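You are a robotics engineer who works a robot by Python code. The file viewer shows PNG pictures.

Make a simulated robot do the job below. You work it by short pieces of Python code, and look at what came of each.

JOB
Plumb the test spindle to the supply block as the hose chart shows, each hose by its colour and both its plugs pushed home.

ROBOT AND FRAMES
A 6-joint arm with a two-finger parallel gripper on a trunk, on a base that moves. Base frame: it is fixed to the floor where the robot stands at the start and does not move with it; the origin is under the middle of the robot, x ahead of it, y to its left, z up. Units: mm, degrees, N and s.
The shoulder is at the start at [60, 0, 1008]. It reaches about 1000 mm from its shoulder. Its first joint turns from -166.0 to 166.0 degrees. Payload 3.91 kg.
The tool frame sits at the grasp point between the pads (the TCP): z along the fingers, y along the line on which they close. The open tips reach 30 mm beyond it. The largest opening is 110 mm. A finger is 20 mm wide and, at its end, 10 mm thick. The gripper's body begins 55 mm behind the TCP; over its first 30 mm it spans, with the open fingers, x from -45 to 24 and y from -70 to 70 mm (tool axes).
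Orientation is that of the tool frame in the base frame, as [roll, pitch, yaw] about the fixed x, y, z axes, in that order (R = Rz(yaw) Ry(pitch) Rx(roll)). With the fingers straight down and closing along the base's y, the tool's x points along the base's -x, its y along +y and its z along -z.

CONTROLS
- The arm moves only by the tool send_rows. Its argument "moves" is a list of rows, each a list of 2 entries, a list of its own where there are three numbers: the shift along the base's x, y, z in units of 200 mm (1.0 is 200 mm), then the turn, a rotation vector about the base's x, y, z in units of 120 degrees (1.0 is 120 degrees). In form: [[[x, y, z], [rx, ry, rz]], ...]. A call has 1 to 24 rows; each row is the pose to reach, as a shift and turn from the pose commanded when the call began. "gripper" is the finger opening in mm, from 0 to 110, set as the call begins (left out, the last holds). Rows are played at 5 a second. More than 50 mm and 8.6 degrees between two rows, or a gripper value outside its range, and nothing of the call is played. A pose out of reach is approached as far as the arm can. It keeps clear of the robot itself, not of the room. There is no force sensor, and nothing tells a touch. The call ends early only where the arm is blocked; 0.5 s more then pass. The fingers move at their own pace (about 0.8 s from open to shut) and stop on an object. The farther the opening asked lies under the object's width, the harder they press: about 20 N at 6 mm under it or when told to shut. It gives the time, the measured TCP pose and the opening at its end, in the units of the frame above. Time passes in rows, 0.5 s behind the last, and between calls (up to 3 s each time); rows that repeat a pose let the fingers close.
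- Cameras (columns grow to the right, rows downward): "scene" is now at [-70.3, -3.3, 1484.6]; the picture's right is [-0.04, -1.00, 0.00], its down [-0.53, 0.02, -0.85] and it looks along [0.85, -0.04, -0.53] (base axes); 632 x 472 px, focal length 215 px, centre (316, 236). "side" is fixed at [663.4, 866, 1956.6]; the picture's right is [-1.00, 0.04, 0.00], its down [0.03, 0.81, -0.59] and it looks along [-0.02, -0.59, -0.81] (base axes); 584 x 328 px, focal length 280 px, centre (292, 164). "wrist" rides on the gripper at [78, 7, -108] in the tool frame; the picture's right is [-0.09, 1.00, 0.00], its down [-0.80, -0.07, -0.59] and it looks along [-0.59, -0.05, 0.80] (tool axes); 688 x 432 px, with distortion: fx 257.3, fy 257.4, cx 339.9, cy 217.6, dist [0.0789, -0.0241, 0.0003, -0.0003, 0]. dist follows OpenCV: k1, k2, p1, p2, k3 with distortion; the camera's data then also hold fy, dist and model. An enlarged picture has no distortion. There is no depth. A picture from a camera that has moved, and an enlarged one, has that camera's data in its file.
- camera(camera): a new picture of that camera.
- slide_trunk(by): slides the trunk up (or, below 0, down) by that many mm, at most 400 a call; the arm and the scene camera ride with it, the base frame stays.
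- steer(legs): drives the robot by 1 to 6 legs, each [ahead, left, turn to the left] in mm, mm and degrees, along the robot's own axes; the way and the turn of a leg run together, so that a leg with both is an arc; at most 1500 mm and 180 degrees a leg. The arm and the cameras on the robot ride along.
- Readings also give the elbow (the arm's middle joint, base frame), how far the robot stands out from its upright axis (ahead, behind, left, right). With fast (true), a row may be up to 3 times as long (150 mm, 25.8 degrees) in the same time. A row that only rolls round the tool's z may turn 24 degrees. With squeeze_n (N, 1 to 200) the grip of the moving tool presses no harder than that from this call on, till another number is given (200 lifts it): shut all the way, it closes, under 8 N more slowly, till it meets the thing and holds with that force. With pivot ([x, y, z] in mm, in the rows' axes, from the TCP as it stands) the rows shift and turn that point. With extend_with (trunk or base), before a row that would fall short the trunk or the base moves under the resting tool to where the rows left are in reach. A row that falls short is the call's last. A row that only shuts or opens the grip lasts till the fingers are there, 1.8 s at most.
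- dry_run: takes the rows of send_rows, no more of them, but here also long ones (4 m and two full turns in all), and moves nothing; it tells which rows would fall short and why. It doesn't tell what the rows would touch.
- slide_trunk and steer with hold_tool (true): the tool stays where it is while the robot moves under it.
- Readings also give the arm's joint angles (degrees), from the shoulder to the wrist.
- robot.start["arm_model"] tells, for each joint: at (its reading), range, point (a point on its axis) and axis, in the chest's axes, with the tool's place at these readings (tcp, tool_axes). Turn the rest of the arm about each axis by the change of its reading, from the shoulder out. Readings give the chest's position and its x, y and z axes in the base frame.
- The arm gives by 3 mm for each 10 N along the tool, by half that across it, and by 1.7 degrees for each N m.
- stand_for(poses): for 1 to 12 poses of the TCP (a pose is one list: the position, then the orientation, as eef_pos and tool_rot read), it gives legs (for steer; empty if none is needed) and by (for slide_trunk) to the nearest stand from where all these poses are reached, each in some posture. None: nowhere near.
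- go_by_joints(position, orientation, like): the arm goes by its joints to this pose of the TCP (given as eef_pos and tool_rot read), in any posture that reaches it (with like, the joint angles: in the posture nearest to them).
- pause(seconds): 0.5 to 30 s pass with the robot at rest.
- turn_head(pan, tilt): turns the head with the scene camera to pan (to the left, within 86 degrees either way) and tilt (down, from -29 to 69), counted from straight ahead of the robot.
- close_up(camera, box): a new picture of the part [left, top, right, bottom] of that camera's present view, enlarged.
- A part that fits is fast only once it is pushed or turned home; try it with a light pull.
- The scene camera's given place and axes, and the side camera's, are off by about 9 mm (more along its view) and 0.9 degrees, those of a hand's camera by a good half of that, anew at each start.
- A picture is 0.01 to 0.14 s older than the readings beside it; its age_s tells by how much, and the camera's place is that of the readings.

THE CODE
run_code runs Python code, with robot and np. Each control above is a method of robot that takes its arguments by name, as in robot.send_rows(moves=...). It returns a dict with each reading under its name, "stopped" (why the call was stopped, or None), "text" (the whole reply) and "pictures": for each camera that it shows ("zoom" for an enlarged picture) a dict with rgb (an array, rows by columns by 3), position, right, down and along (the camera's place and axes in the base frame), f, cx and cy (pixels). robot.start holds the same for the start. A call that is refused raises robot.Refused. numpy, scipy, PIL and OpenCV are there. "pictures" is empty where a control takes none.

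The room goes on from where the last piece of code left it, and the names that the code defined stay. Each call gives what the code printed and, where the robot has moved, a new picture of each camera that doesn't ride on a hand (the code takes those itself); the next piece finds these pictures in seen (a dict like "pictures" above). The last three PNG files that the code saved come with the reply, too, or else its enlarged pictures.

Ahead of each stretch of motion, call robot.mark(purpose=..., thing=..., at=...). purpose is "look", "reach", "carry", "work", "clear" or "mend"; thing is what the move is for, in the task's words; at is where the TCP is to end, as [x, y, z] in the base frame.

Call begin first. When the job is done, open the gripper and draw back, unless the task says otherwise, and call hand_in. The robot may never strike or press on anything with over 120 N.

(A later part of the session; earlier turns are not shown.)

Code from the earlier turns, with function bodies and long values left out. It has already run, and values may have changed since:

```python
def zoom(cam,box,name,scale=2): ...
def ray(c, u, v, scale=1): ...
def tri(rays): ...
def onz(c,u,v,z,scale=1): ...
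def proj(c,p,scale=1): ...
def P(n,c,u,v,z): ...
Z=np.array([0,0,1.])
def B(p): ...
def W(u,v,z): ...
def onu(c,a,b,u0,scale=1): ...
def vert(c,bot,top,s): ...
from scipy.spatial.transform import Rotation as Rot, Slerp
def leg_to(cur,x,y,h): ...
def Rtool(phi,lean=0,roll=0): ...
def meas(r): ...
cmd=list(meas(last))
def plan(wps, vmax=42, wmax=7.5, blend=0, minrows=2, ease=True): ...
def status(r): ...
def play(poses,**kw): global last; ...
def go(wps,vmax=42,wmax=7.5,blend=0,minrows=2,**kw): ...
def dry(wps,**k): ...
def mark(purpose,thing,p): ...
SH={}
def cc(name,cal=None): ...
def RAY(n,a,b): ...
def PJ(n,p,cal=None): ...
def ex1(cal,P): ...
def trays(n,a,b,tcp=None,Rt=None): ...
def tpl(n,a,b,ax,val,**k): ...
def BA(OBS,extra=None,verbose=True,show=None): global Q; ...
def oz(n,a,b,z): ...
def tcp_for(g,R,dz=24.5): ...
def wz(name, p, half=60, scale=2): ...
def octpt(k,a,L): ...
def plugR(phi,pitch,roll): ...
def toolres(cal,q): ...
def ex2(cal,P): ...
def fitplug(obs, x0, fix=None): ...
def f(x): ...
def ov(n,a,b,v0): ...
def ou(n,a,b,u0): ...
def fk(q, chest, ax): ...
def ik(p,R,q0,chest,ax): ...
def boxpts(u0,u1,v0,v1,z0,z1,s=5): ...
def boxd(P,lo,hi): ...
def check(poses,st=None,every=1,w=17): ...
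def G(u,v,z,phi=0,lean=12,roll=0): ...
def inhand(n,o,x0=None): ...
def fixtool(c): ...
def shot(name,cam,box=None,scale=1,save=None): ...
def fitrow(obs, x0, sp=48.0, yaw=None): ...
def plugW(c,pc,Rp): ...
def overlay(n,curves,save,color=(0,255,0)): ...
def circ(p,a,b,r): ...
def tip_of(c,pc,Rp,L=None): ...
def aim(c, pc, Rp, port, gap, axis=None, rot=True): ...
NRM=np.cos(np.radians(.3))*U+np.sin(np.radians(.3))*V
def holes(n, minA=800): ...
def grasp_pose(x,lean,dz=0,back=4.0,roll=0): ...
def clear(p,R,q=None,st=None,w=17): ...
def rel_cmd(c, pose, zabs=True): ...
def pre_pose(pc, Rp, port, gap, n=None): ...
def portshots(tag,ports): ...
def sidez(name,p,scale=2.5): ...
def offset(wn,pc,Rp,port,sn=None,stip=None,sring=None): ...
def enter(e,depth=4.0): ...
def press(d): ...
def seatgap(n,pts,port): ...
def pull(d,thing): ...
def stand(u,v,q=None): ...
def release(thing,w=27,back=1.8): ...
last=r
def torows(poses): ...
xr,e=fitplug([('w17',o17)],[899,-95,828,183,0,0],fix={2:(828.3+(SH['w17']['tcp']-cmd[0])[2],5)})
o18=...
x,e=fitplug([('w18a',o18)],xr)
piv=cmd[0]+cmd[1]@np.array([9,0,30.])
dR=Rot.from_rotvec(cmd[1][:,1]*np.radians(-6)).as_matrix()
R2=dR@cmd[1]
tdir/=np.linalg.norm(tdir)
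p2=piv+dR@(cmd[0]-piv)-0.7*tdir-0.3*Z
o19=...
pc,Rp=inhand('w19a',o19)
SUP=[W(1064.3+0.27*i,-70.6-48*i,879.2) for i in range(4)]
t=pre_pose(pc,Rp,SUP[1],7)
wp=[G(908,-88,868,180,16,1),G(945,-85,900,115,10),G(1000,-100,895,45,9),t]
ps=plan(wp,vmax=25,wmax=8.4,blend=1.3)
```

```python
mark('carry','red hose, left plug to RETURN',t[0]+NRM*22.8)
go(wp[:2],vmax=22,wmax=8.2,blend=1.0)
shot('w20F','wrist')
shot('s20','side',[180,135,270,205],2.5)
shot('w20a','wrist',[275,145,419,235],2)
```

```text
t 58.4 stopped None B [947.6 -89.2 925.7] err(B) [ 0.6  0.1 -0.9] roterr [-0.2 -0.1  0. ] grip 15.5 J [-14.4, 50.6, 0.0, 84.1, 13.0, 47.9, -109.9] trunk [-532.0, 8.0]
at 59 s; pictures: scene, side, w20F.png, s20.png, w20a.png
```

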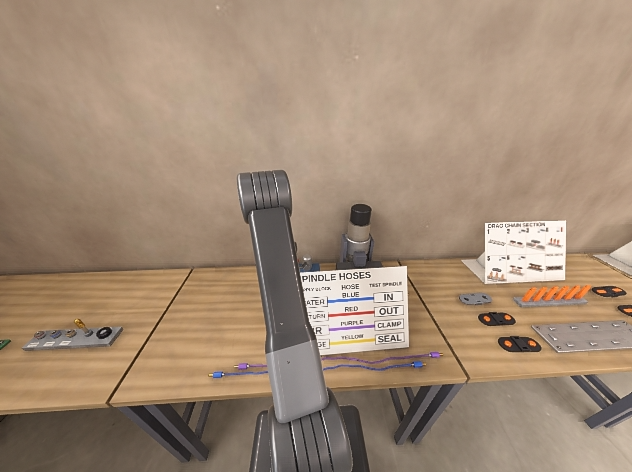

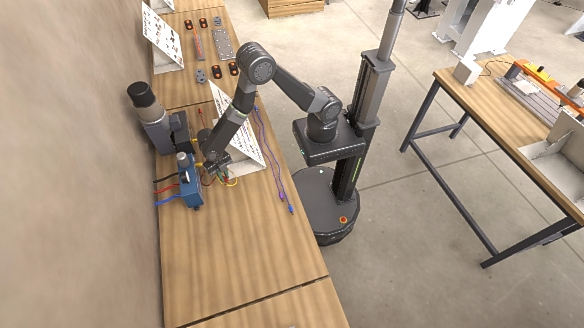

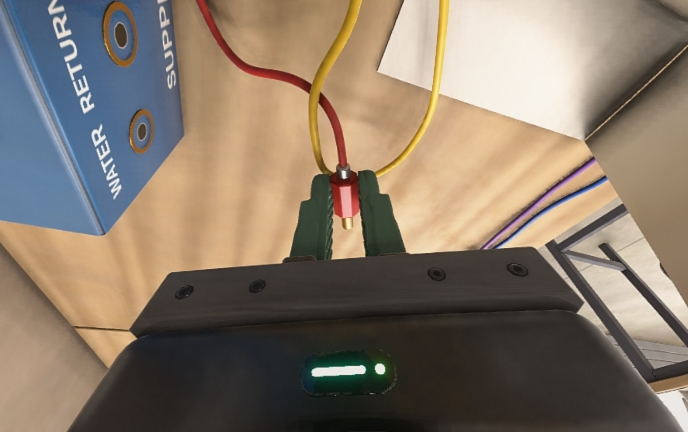

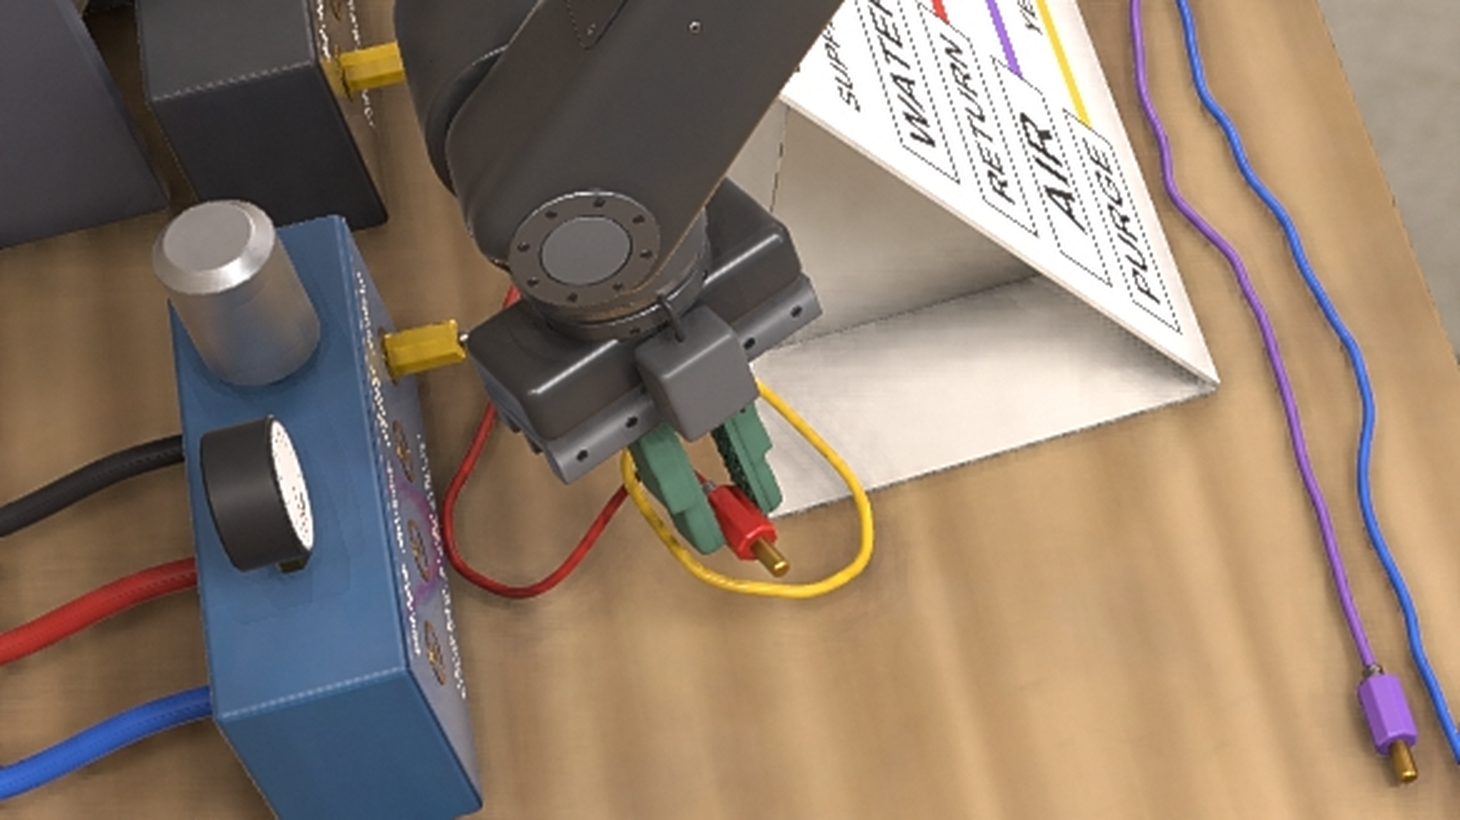

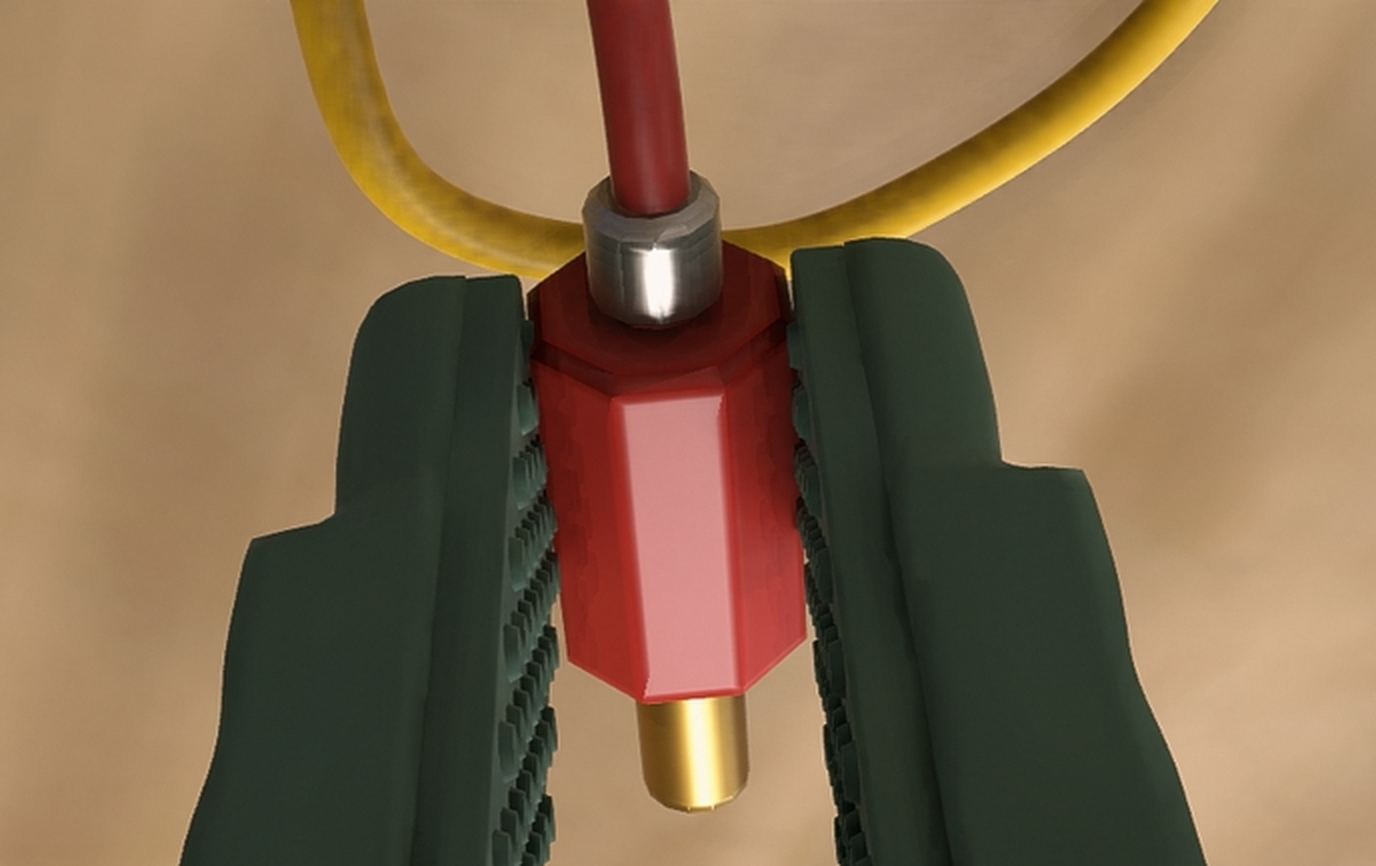

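```python
o20=dict(rtl=(610,398),rtr=(725,388),ftl=(641,704),ftr=(745,695),ful=(568,660),fur=(807,638),rll=(527,292),rlr=(785,267),rul=(529,355))
pc,Rp=inhand('w20a',o20)
t=pre_pose(pc,Rp,SUP[1],7)
ps=plan([G(1000,-100,895,45,9),t],vmax=25,wmax=8.2,blend=1.3);check(ps)
play(ps)
obs=portshots('w21',SUP);print(obs)
shot('w21a','wrist',[275,155,419,245],2)
sidez('s21',SUP[1])
```

```text
centre [-4.97, 0.03, 28.08] angles [8.8, 0.73, 1.51] axis [-0.988, -0.013, 0.153] rms 1.01
16 rows; worst {'chart': ('cam', 23.0, 10), 'blk': ('fing', 32.2, 15)} end {'chart': ('cam', 36.3), 'blk': ('fing', 32.2)} J [-14.2  55.1   0.   82.   -3.7  34.4  16.5]
t 62.6 stopped None B [1018.8 -119.1  905.3] err(B) [ 0.5 -0.6 -0.9] roterr [-0.1  0.1  0.1] grip 15.5 J [-14.1, 55.1, 0.0, 82.0, -3.8, 34.5, 16.4] trunk [-532.0, 8.0]
[('w21p0', 0, 703.737060546875, 443.6455871582031), ('w21p2', 2, 694.6892700195312, 438.56911010742186)]
at 63 s; pictures: scene, side, full.png, w21a.png, s21.png
```

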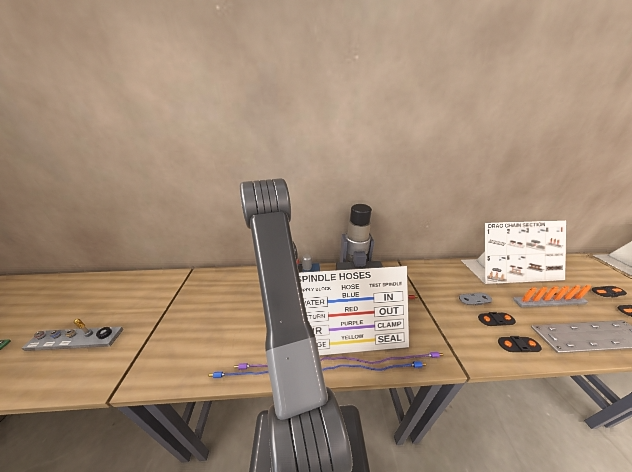

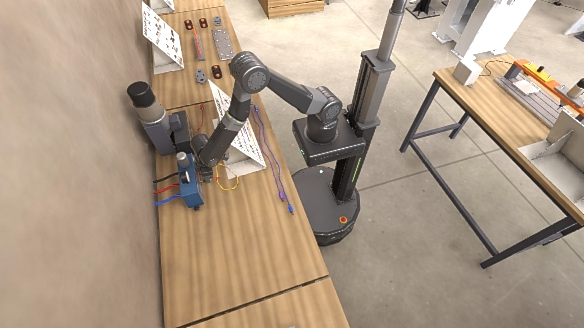

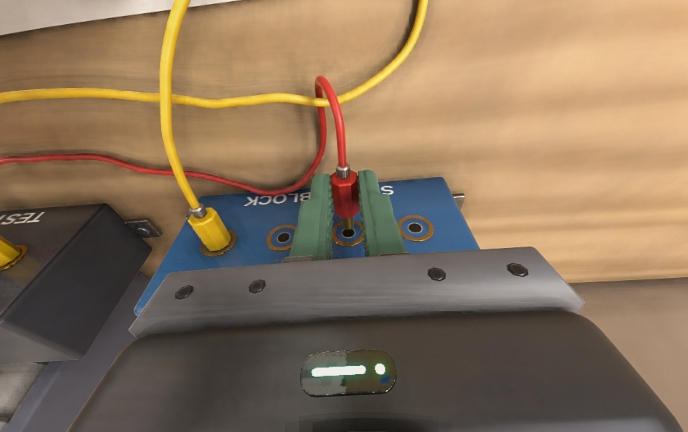

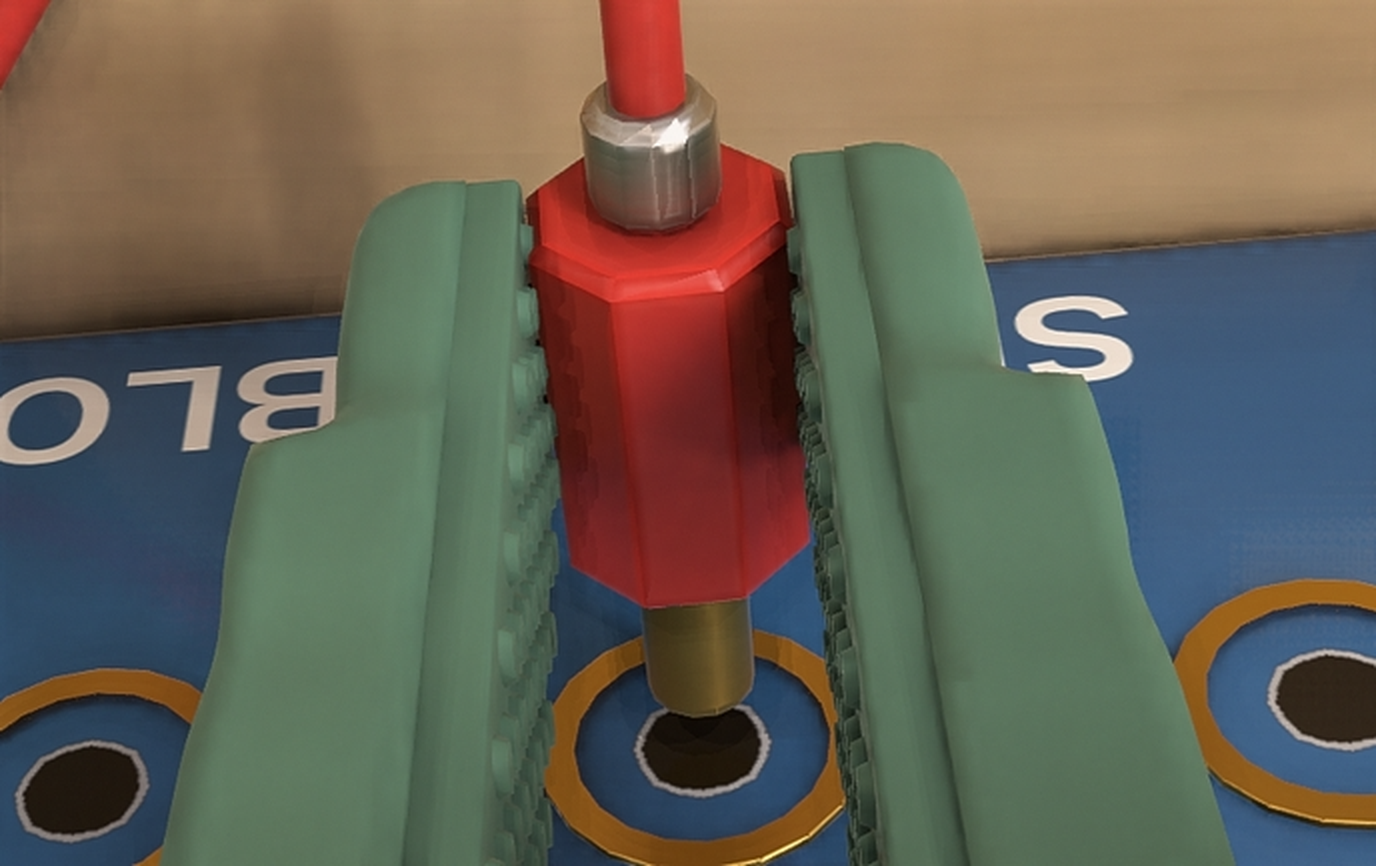

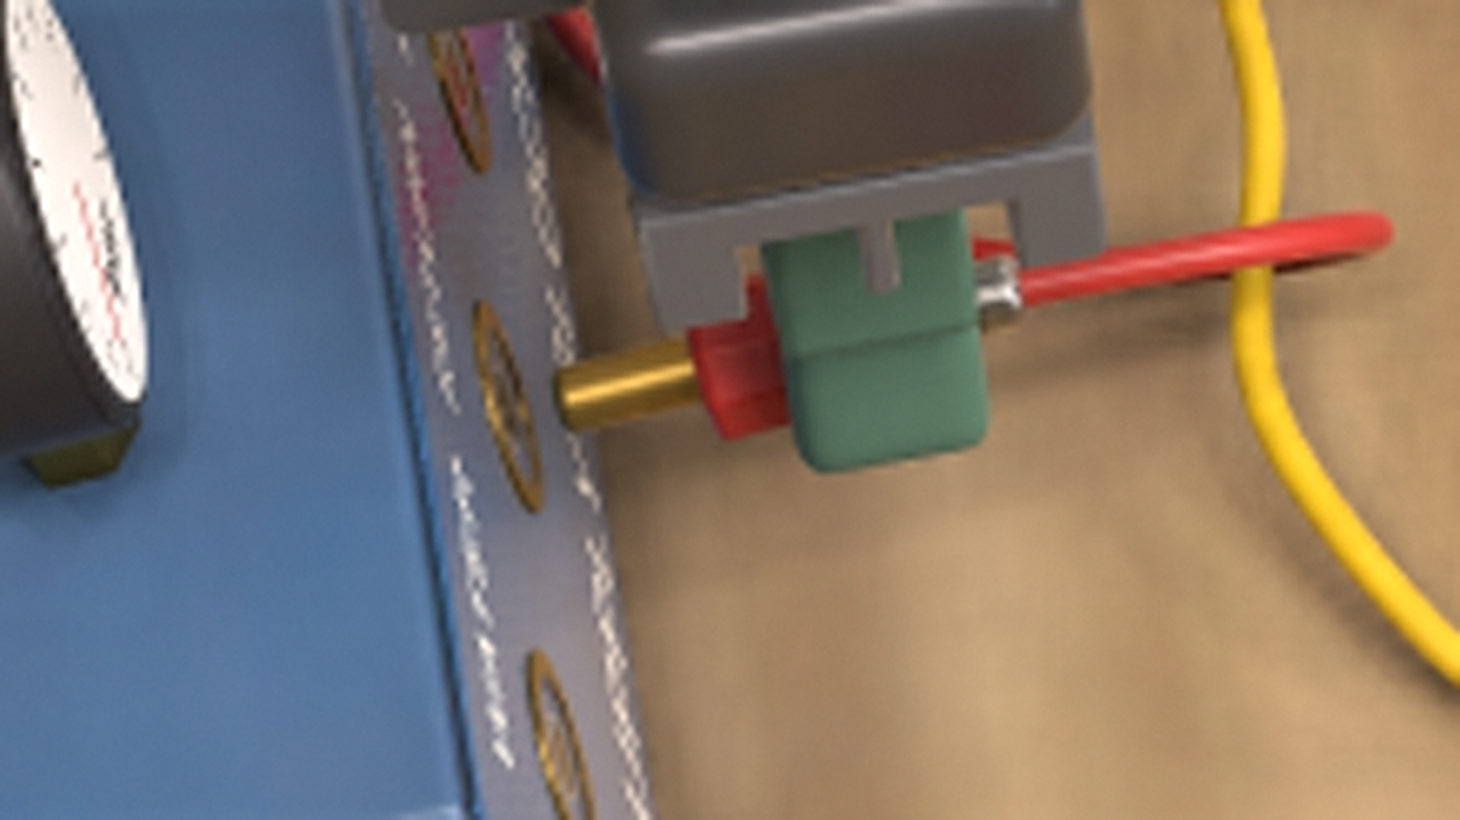

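```python
rw=fitrow(obs+[('w21a',1,703,746)],B(SUP[0]),yaw=(0.3,3))
o21=dict(rtl=(610,303),rtr=(724,292),ftl=(644,608),ftr=(747,599),ful=(572,565),fur=(809,542),rll=(526,197),rlr=(783,170),rul=(529,259))
pc,Rp=inhand('w21a',o21)
e0,e1=offset('w21a',pc,Rp,rw[1],'s21',(563,402),(509,407))
tip,ax=tip_of(SH['w21a'],pc,Rp)
print('tip px',PJ('w21a',tip-ax*0.7),'bottom',PJ('w21a',tip-ax*0.9+Z*3.7))
```

```text
row [1064.7, -70.18, 878.95, 0.2, -0.03] [ 0.2 -0.1  0.2 -0.1 -0.3  0.1 -0.1 -0.3]
centre [-5.05, 0.09, 28.32] angles [8.66, 0.26, 1.6] axis [-0.989, -0.004, 0.151] rms 0.96
wrist only: tip-port [-6.41, 0.39, -0.42] axis [1.0, 0.002, 0.002]
side: depth shift 0.17 res [-2.3 -2.5] tip-port [-6.28, 0.39, -0.53]
tip px [701.9 678.7] bottom [703.8 713.9]
at 63 s; pictures: none, as the robot has not moved
```

```python
mark('work','red hose, left plug into RETURN',cmd[0]+NRM*23)
enter((e0+e1)/2)
shot('w22a','wrist',[290,178,405,250],1)
sidez('s22',SUP[1],1.5)
```

```text
t 64.8 stopped None B [1027.9 -119.2  906.8] err(B) [-0.7 -0.3  0.1] roterr [-0.   0.2  0.2] grip 15.5 J [-13.8, 55.8, 0.0, 79.9, -3.4, 35.9, 15.6] trunk [-532.0, 8.0]
at 65 s; pictures: scene, side, w22a.png, s22.png
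```

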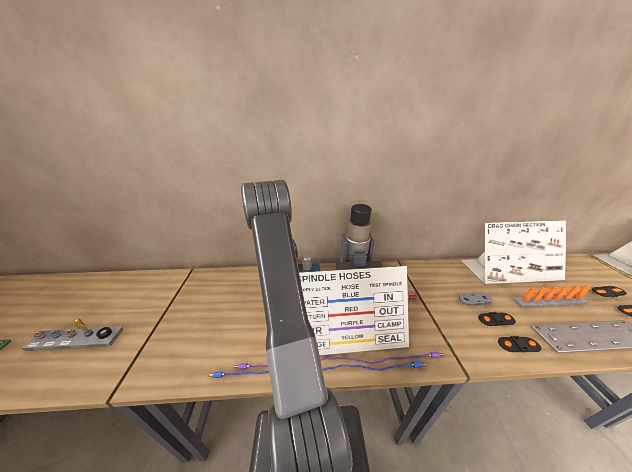

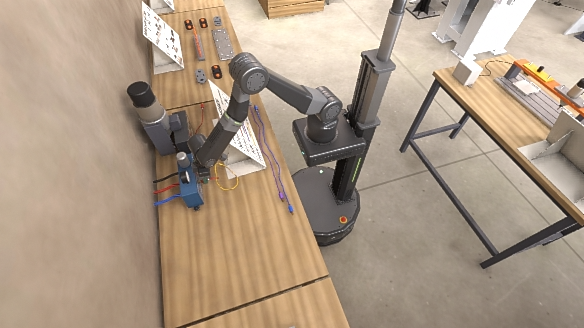

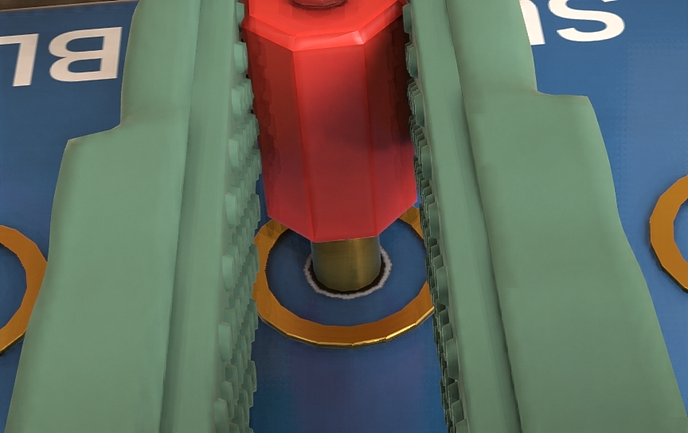

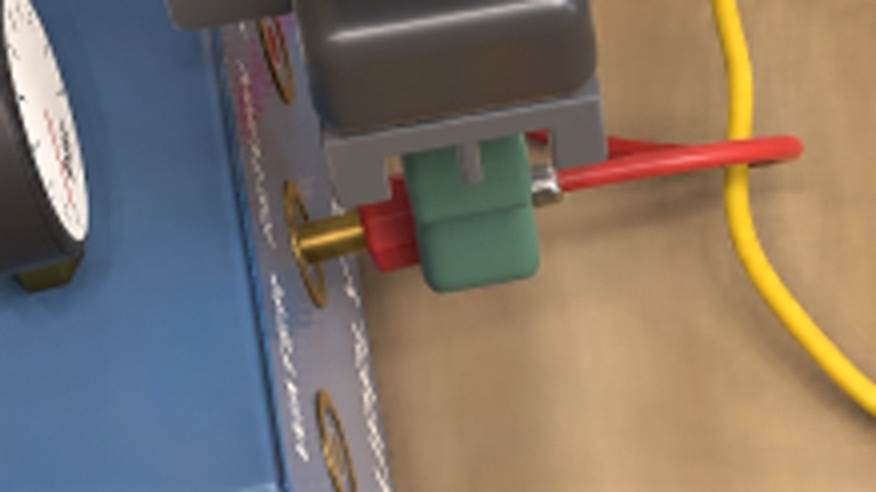

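```python
press(15.8)
shot('w23a','wrist',[290,178,405,250],1)
sidez('s23',SUP[1],1.5)
print(B(SH['w23a']['tcp']-cmd[0]))
```

```text
t 66.0 stopped None B [1041.9 -118.7  907.5] err(B) [-2.6  0.1  0.8] roterr [-0.1  0.6  0.2] grip 15.5 J [-13.4, 57.0, 0.0, 76.8, -2.9, 38.3, 14.8] trunk [-532.0, 8.0]
[-3.8 -0.1  1.9]
at 66 s; pictures: scene, side, w23a.png, s23.png
```

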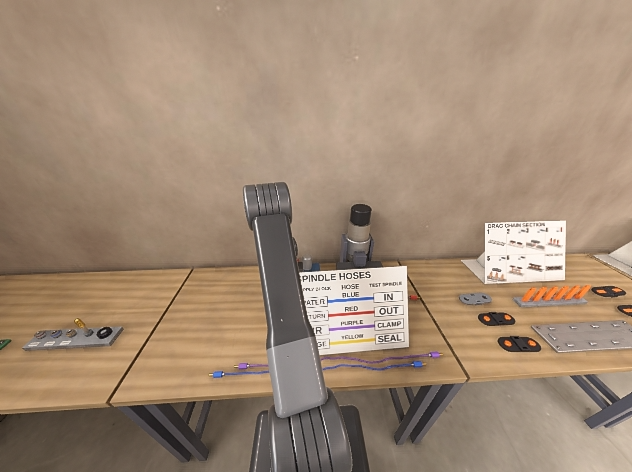

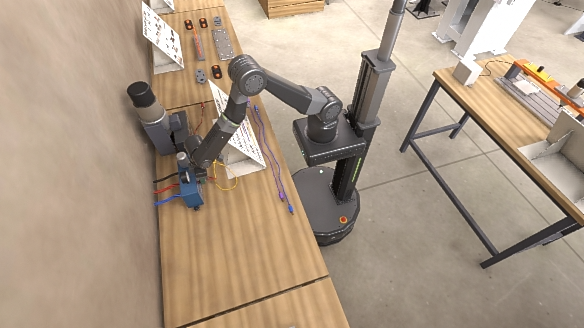

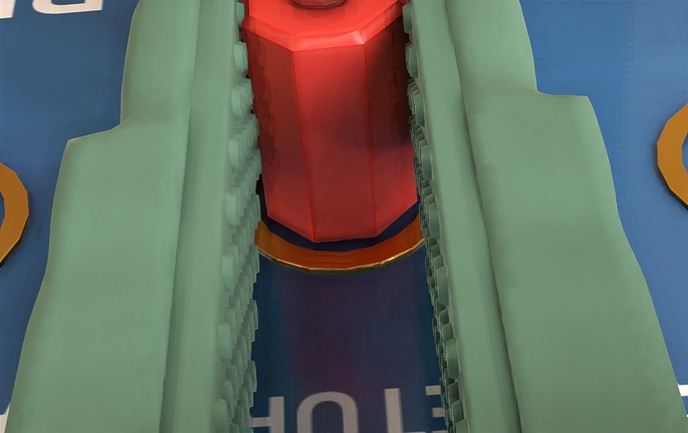

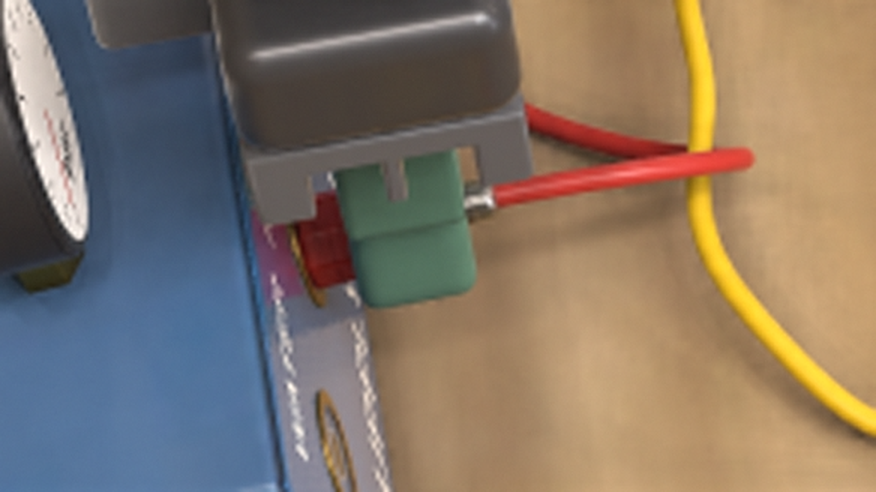

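```python
pull(5.8,'red hose, left plug')
shot('w24a','wrist',[290,178,405,250],1)
print(B(SH['w24a']['tcp']-cmd[0]))
shot('s24','side',[160,85,310,220],2.5)
shot('h24','scene',[195,340,285,400],2)
```

```text
t 66.9 stopped None B [1041.6 -118.6  907.2] err(B) [3.  0.2 0.5] roterr [-0.1  0.2 -0. ] grip 15.5 J [-13.5, 56.7, 0.0, 77.6, -3.2, 37.3, 15.2] trunk [-532.0, 8.0]
[2.4 0.6 1.1]
at 67 s; pictures: scene, side, w24a.png, s24.png, h24.png
```

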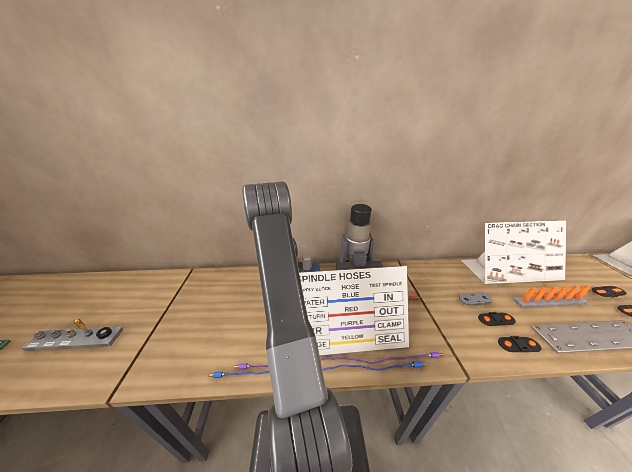

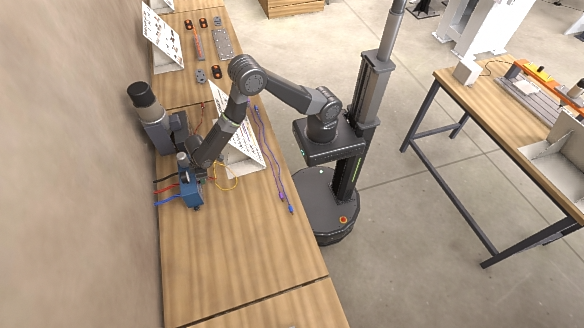

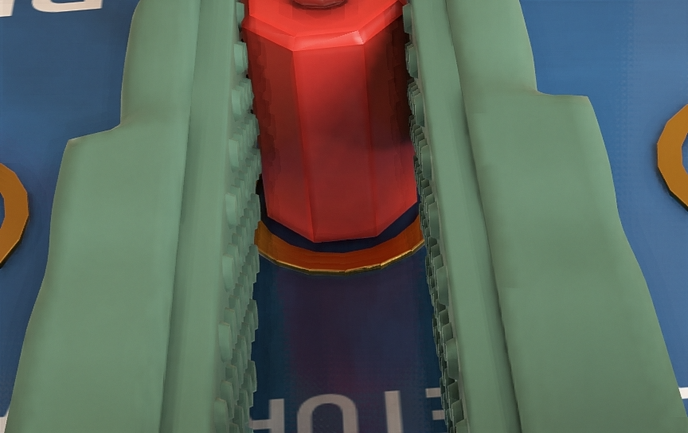

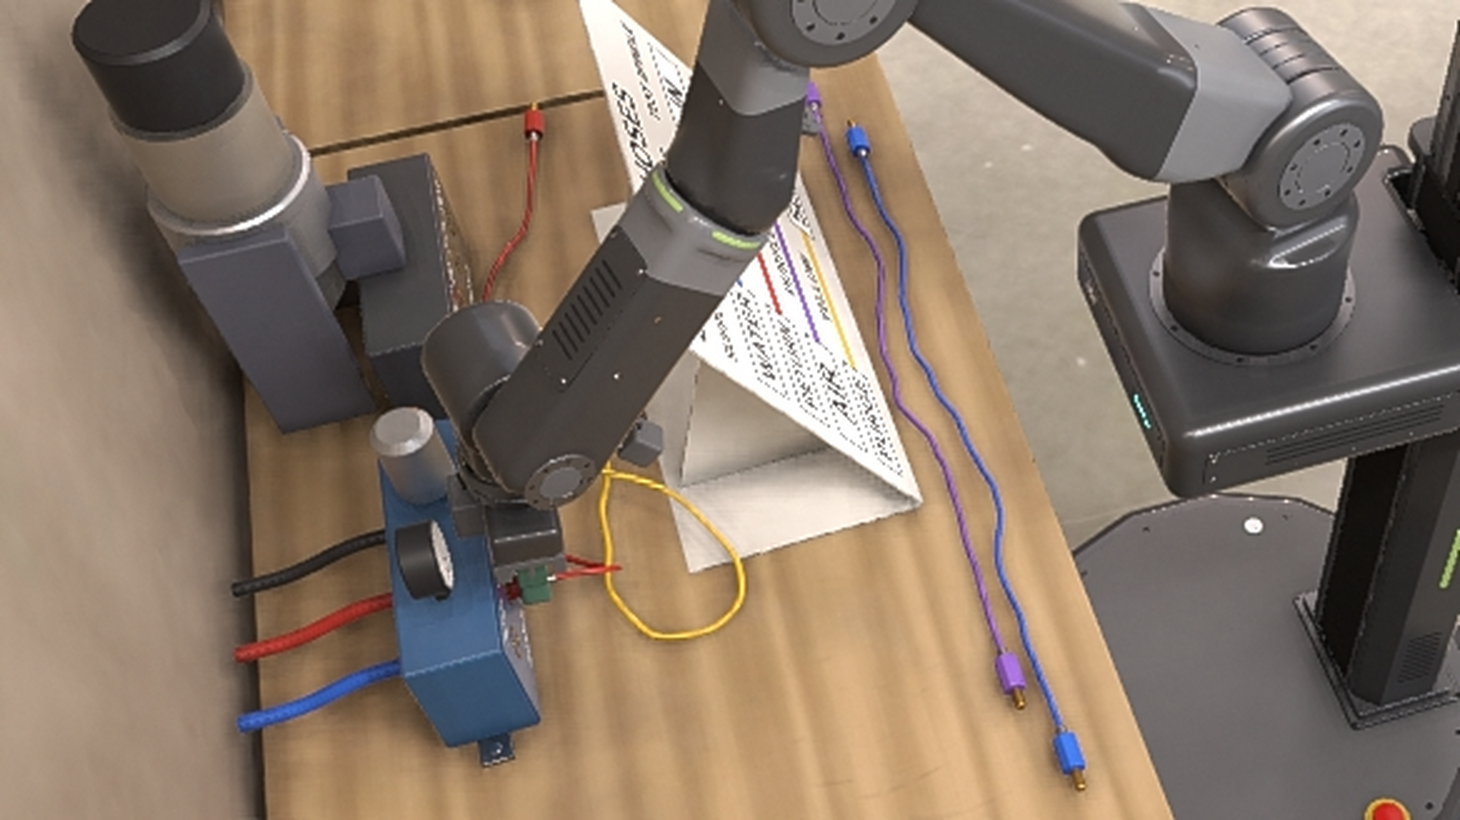

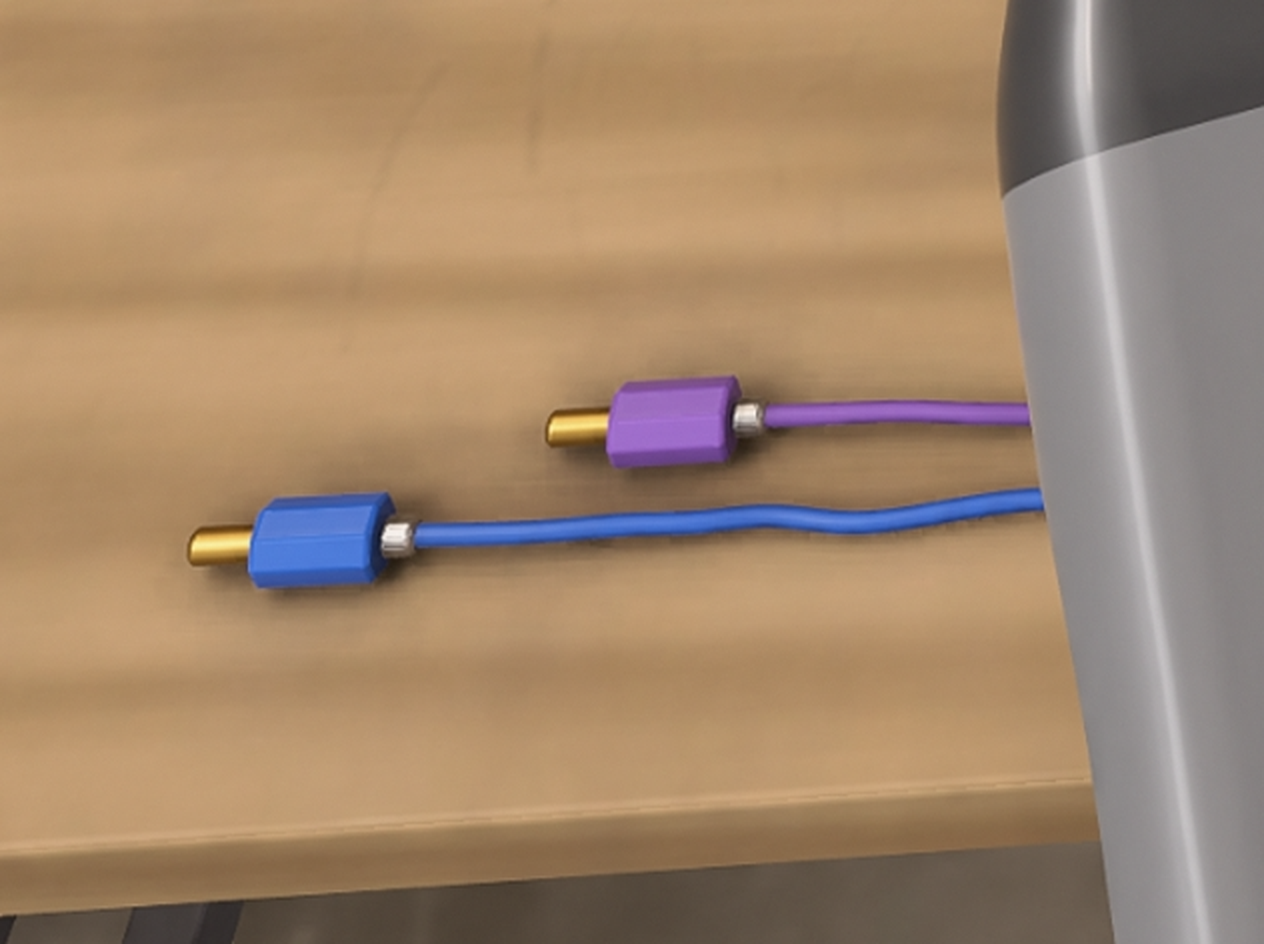

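```python
a=oz('h24',672,421,828.3);print(B(a),B(oz('h24',548,428,828.3)),B(oz('h24',322,540,828.3)),B(oz('h24',190,546,828.3)))
pL=np.array([722.9,36.1,828.3,90,0,0])
def jcheck(poses,st=None):
    st=st or last;q=st['joint angles'];out=[]
    for p,R in poses:
        q,e=ik(p,R,q,st['chest position'],st['chest axes']);out.append(q)
    out=np.array(out);print('max step',np.abs(np.diff(out,axis=0)).max(axis=0),'minJ5',out[:,5].min(),'end',out[-1])
gp=grasp_pose(pL,10,back=5)
wp=[G(1042,-118,905,0,8),G(990,-30,925,15,6),G(800,30,905,75,9),grasp_pose(pL,10,40,back=5)]
ps=plan(wp,vmax=40,wmax=8,blend=1.2);check(ps,w=25);jcheck(ps+[gp])
```

```text
[723.5  36.6 828.3] [723.5  66.2 828.3] [700.9 112.7 828.3] [701.3 143.2 828.3]
15 rows; worst {'chart': ('cam', 38.7, 1), 'blk': ('box', 12.2, 0)} end {'chart': ('cam', 104.4), 'blk': ('rail', 286.8)} J [-43.6  43.9   0.  115.1  27.4  15.8 -72.8]
max step [ 3.2  6.9  0.   3.8 10.1  3.7 11.4] minJ5 12.103239822444547 end [-42.5  50.8   0.  112.7  37.4  12.1 -84.2]
at 67 s; pictures: none, as the robot has not moved
```

```python
release('red hose, left plug',w=24,back=2.2)
mark('reach','purple hose, left plug',gp[0])
go(wp,vmax=38,wmax=8,blend=1.0)
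wz('w25',W(*pL[:3]),50)
```

```text
t 68.0 stopped None B [1042.3 -118.7  906.9] err(B) [1.5 0.1 0.2] roterr [-0.1  0.1 -0. ] grip 23.8 J [-13.5, 56.7, 0.0, 77.4, -3.3, 37.3, 15.2] trunk [-532.0, 8.0]
t 71.7 stopped None B [723.4  25.7 894.6] err(B) [ 0.5 -0.7 -0.3] roterr [-0.2 -0.3  0.1] grip 23.8 J [-43.3, 44.0, 0.0, 115.1, 27.0, 15.5, -72.9] trunk [-532.0, 8.0]
at 72 s; pictures: scene, side, tmp.png, w25.png
```

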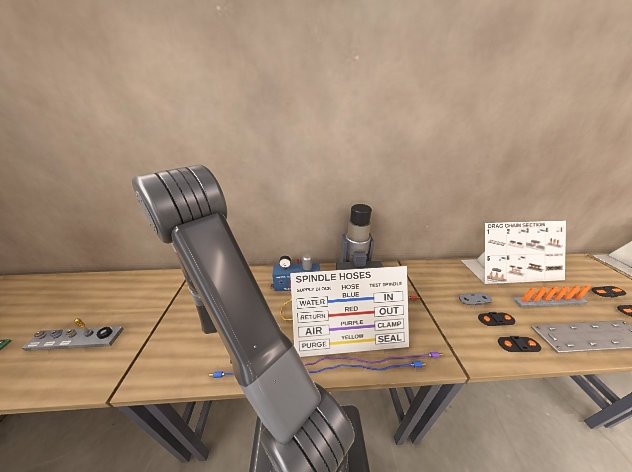

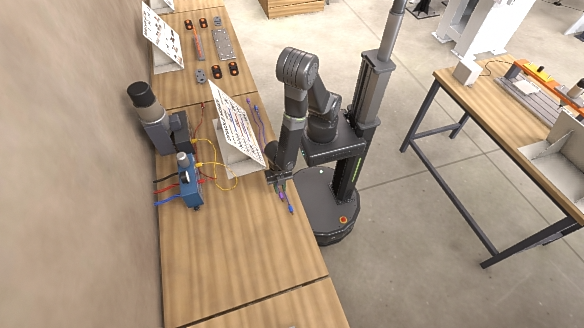

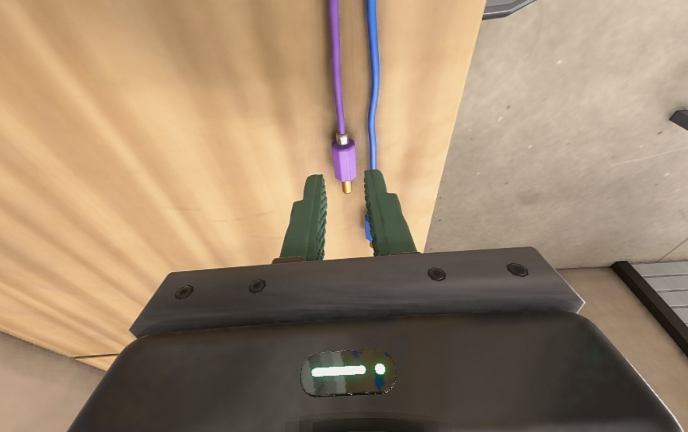

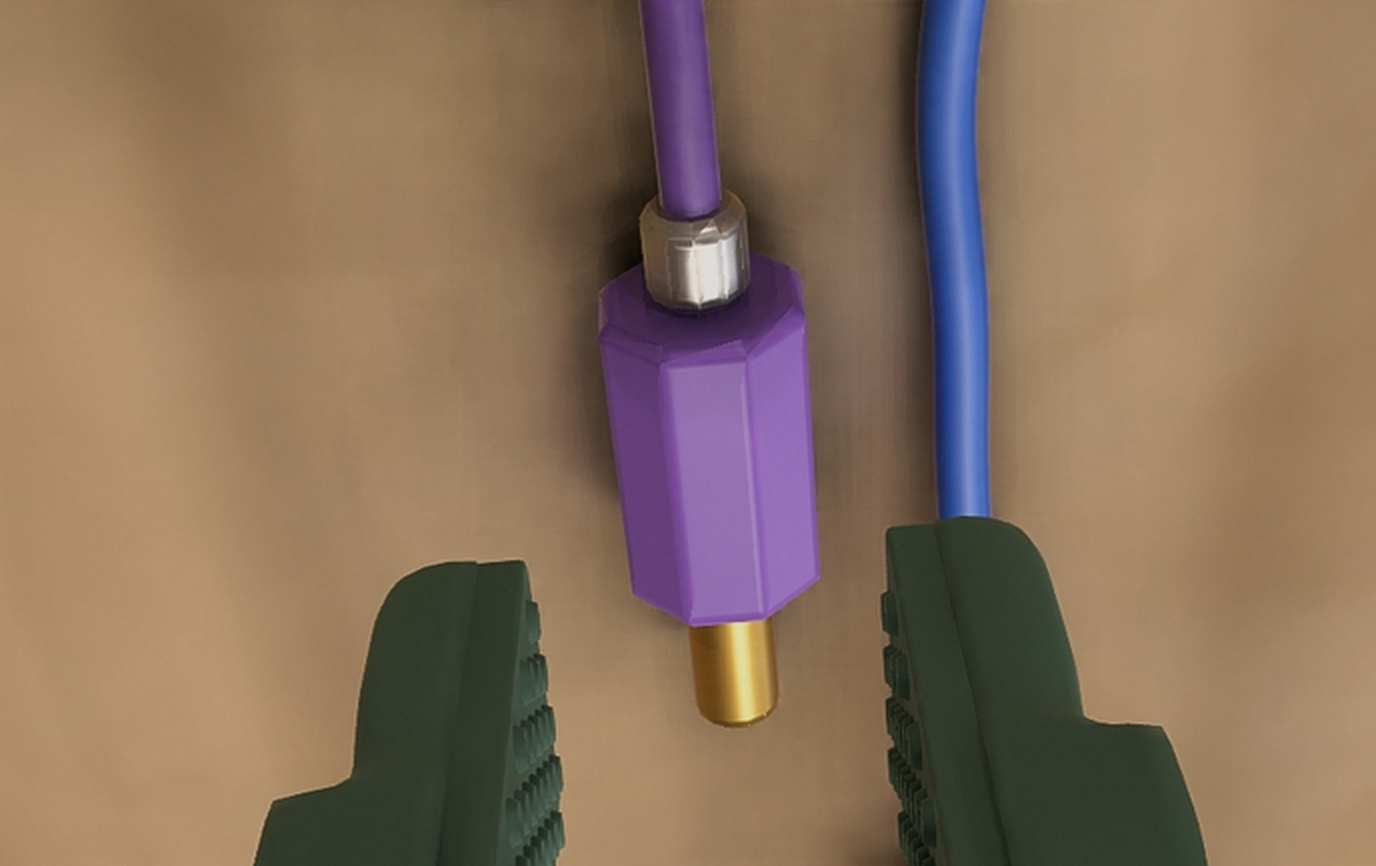

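```python
o25=dict(rtl=(660,366),rtr=(747,359),ftl=(691,626),ftr=(769,618),rul=(600,341),rur=(805,321),ful=(632,595),fur=(820,578),rll=(599,294),rlr=(800,275))
x,e=fitplug([('w25',o25)],pL);print(x,e,B(SH['w25']['tcp']-cmd[0]))
x,e=fitplug([('w25',o25)],pL,fix={2:(828.3,3)});print(x,e)
x[2]=828.3-0.6
t=rel_cmd(SH['w25'],grasp_pose(x,10,back=4.5));print(B(t[0]))
mark('reach','purple hose, left plug',t[0])
go([t],vmax=16)
play([tuple(cmd)]*2,gripper=0)
shot('w26a','wrist',[275,155,419,245],2)
```

```text
[721.   37.8 827.6  90.4  -1.3  -0.3] 1.0889622604753844 [-1.3  0.2 -1.2]
[721.   37.5 828.   90.4  -1.5  -0.3] 1.103204038587302
[722.4  28.1 854.3]
t 73.0 stopped None B [722.5  28.3 854.8] err(B) [0.1 0.3 0.5] roterr [-0.4 -0.1  0.3] grip 23.7 J [-42.7, 50.8, 0.0, 112.7, 35.8, 12.2, -83.1] trunk [-532.0, 8.0]
t 73.8 stopped None B [721.9  28.  854.8] err(B) [-0.5 -0.1  0.5] roterr [-0.   0.1  0.3] grip 15.5 J [-42.3, 50.7, 0.0, 112.6, 37.3, 12.5, -84.8] trunk [-532.0, 8.0]
at 74 s; pictures: scene, side, w26a.png
```

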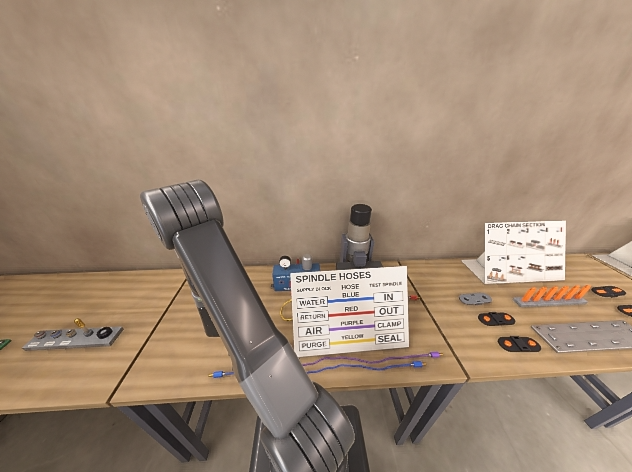

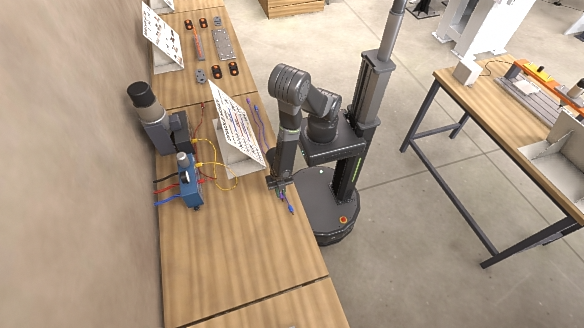

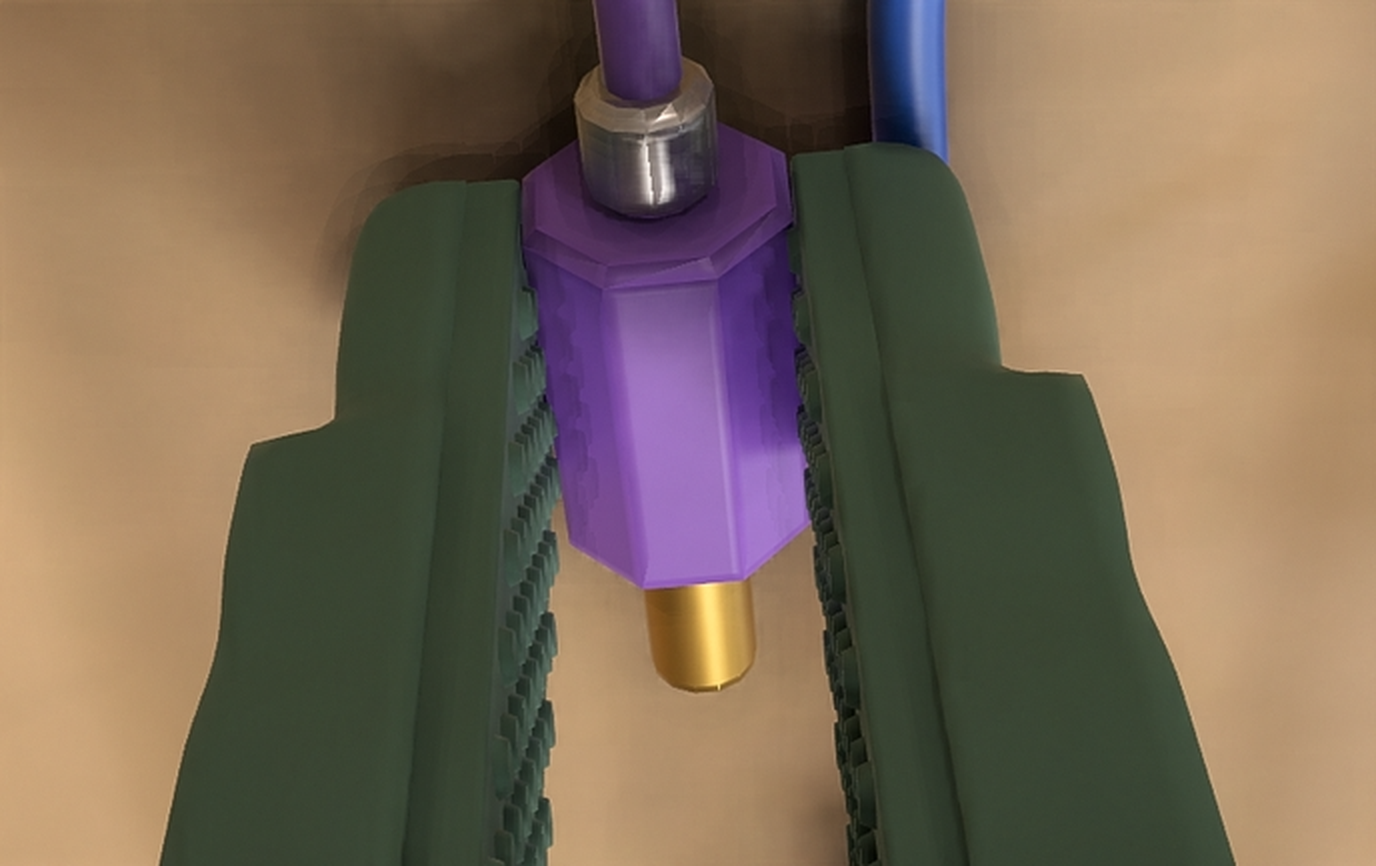

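```python
o26=dict(rtl=(602,292),rtr=(720,282),ftl=(644,589),ftr=(747,580),ful=(570,543),fur=(810,522),rll=(523,178),rlr=(785,154),rul=(524,245))
pc,Rp=inhand('w26a',o26)
t=pre_pose(pc,Rp,SUP[2],7)
print(clear(*t,q=[-10,55,0,83,0,32,13]),clear(t[0]+NRM*22.8,t[1],q=[-10,55,0,83,0,32,13]))
wp1=[G(728,40,862,88,10),G(800,65,890,55,9),G(975,-15,912,5,8)]
ps=plan(wp1,vmax=30,wmax=8,blend=1.5);check(ps);jcheck(ps)
mark('carry','purple hose, left plug to AIR',t[0]+NRM*22.8)
play(ps)
shot('s27','side',[160,85,310,220],2.5)
```

```text
centre [-3.16, 0.2, 27.59] angles [11.24, -0.31, 0.13] axis [-0.981, 0.005, 0.195] rms 1.12
(array([-9.2, 54.4,  0. , 84.2, -3.3, 30.2, 11.3]), 0.0, {'chart': ('fore', 31.5), 'blk': ('box', 27.6)}) (array([-8.9, 56.2,  0. , 79.6, -2.9, 33. , 10.6]), 0.0, {'chart': ('fore', 46.4), 'blk': ('box', 5.5)})
14 rows; worst {'chart': ('flange', 79.7, 12), 'blk': ('fing', 78.2, 13)} end {'chart': ('flange', 79.9), 'blk': ('fing', 78.2)} J [-26.2  49.9   0.   86.1  -4.8  36.5  24.6]
max step [ 2.9  2.8  0.   3.8  6.2  2.9 12.7] minJ5 12.825012397894875 end [-26.2  49.9   0.   86.1  -4.8  36.5  24.6]
t 77.1 stopped None B [971.7 -16.3 938.5] err(B) [ 0.4 -1.  -0.2] roterr [-0.1  0.2  0.1] grip 15.5 J [-25.9, 49.9, 0.0, 85.9, -4.4, 36.9, 23.9] trunk [-532.0, 8.0]
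at 77 s; pictures: scene, side, s27.png
```

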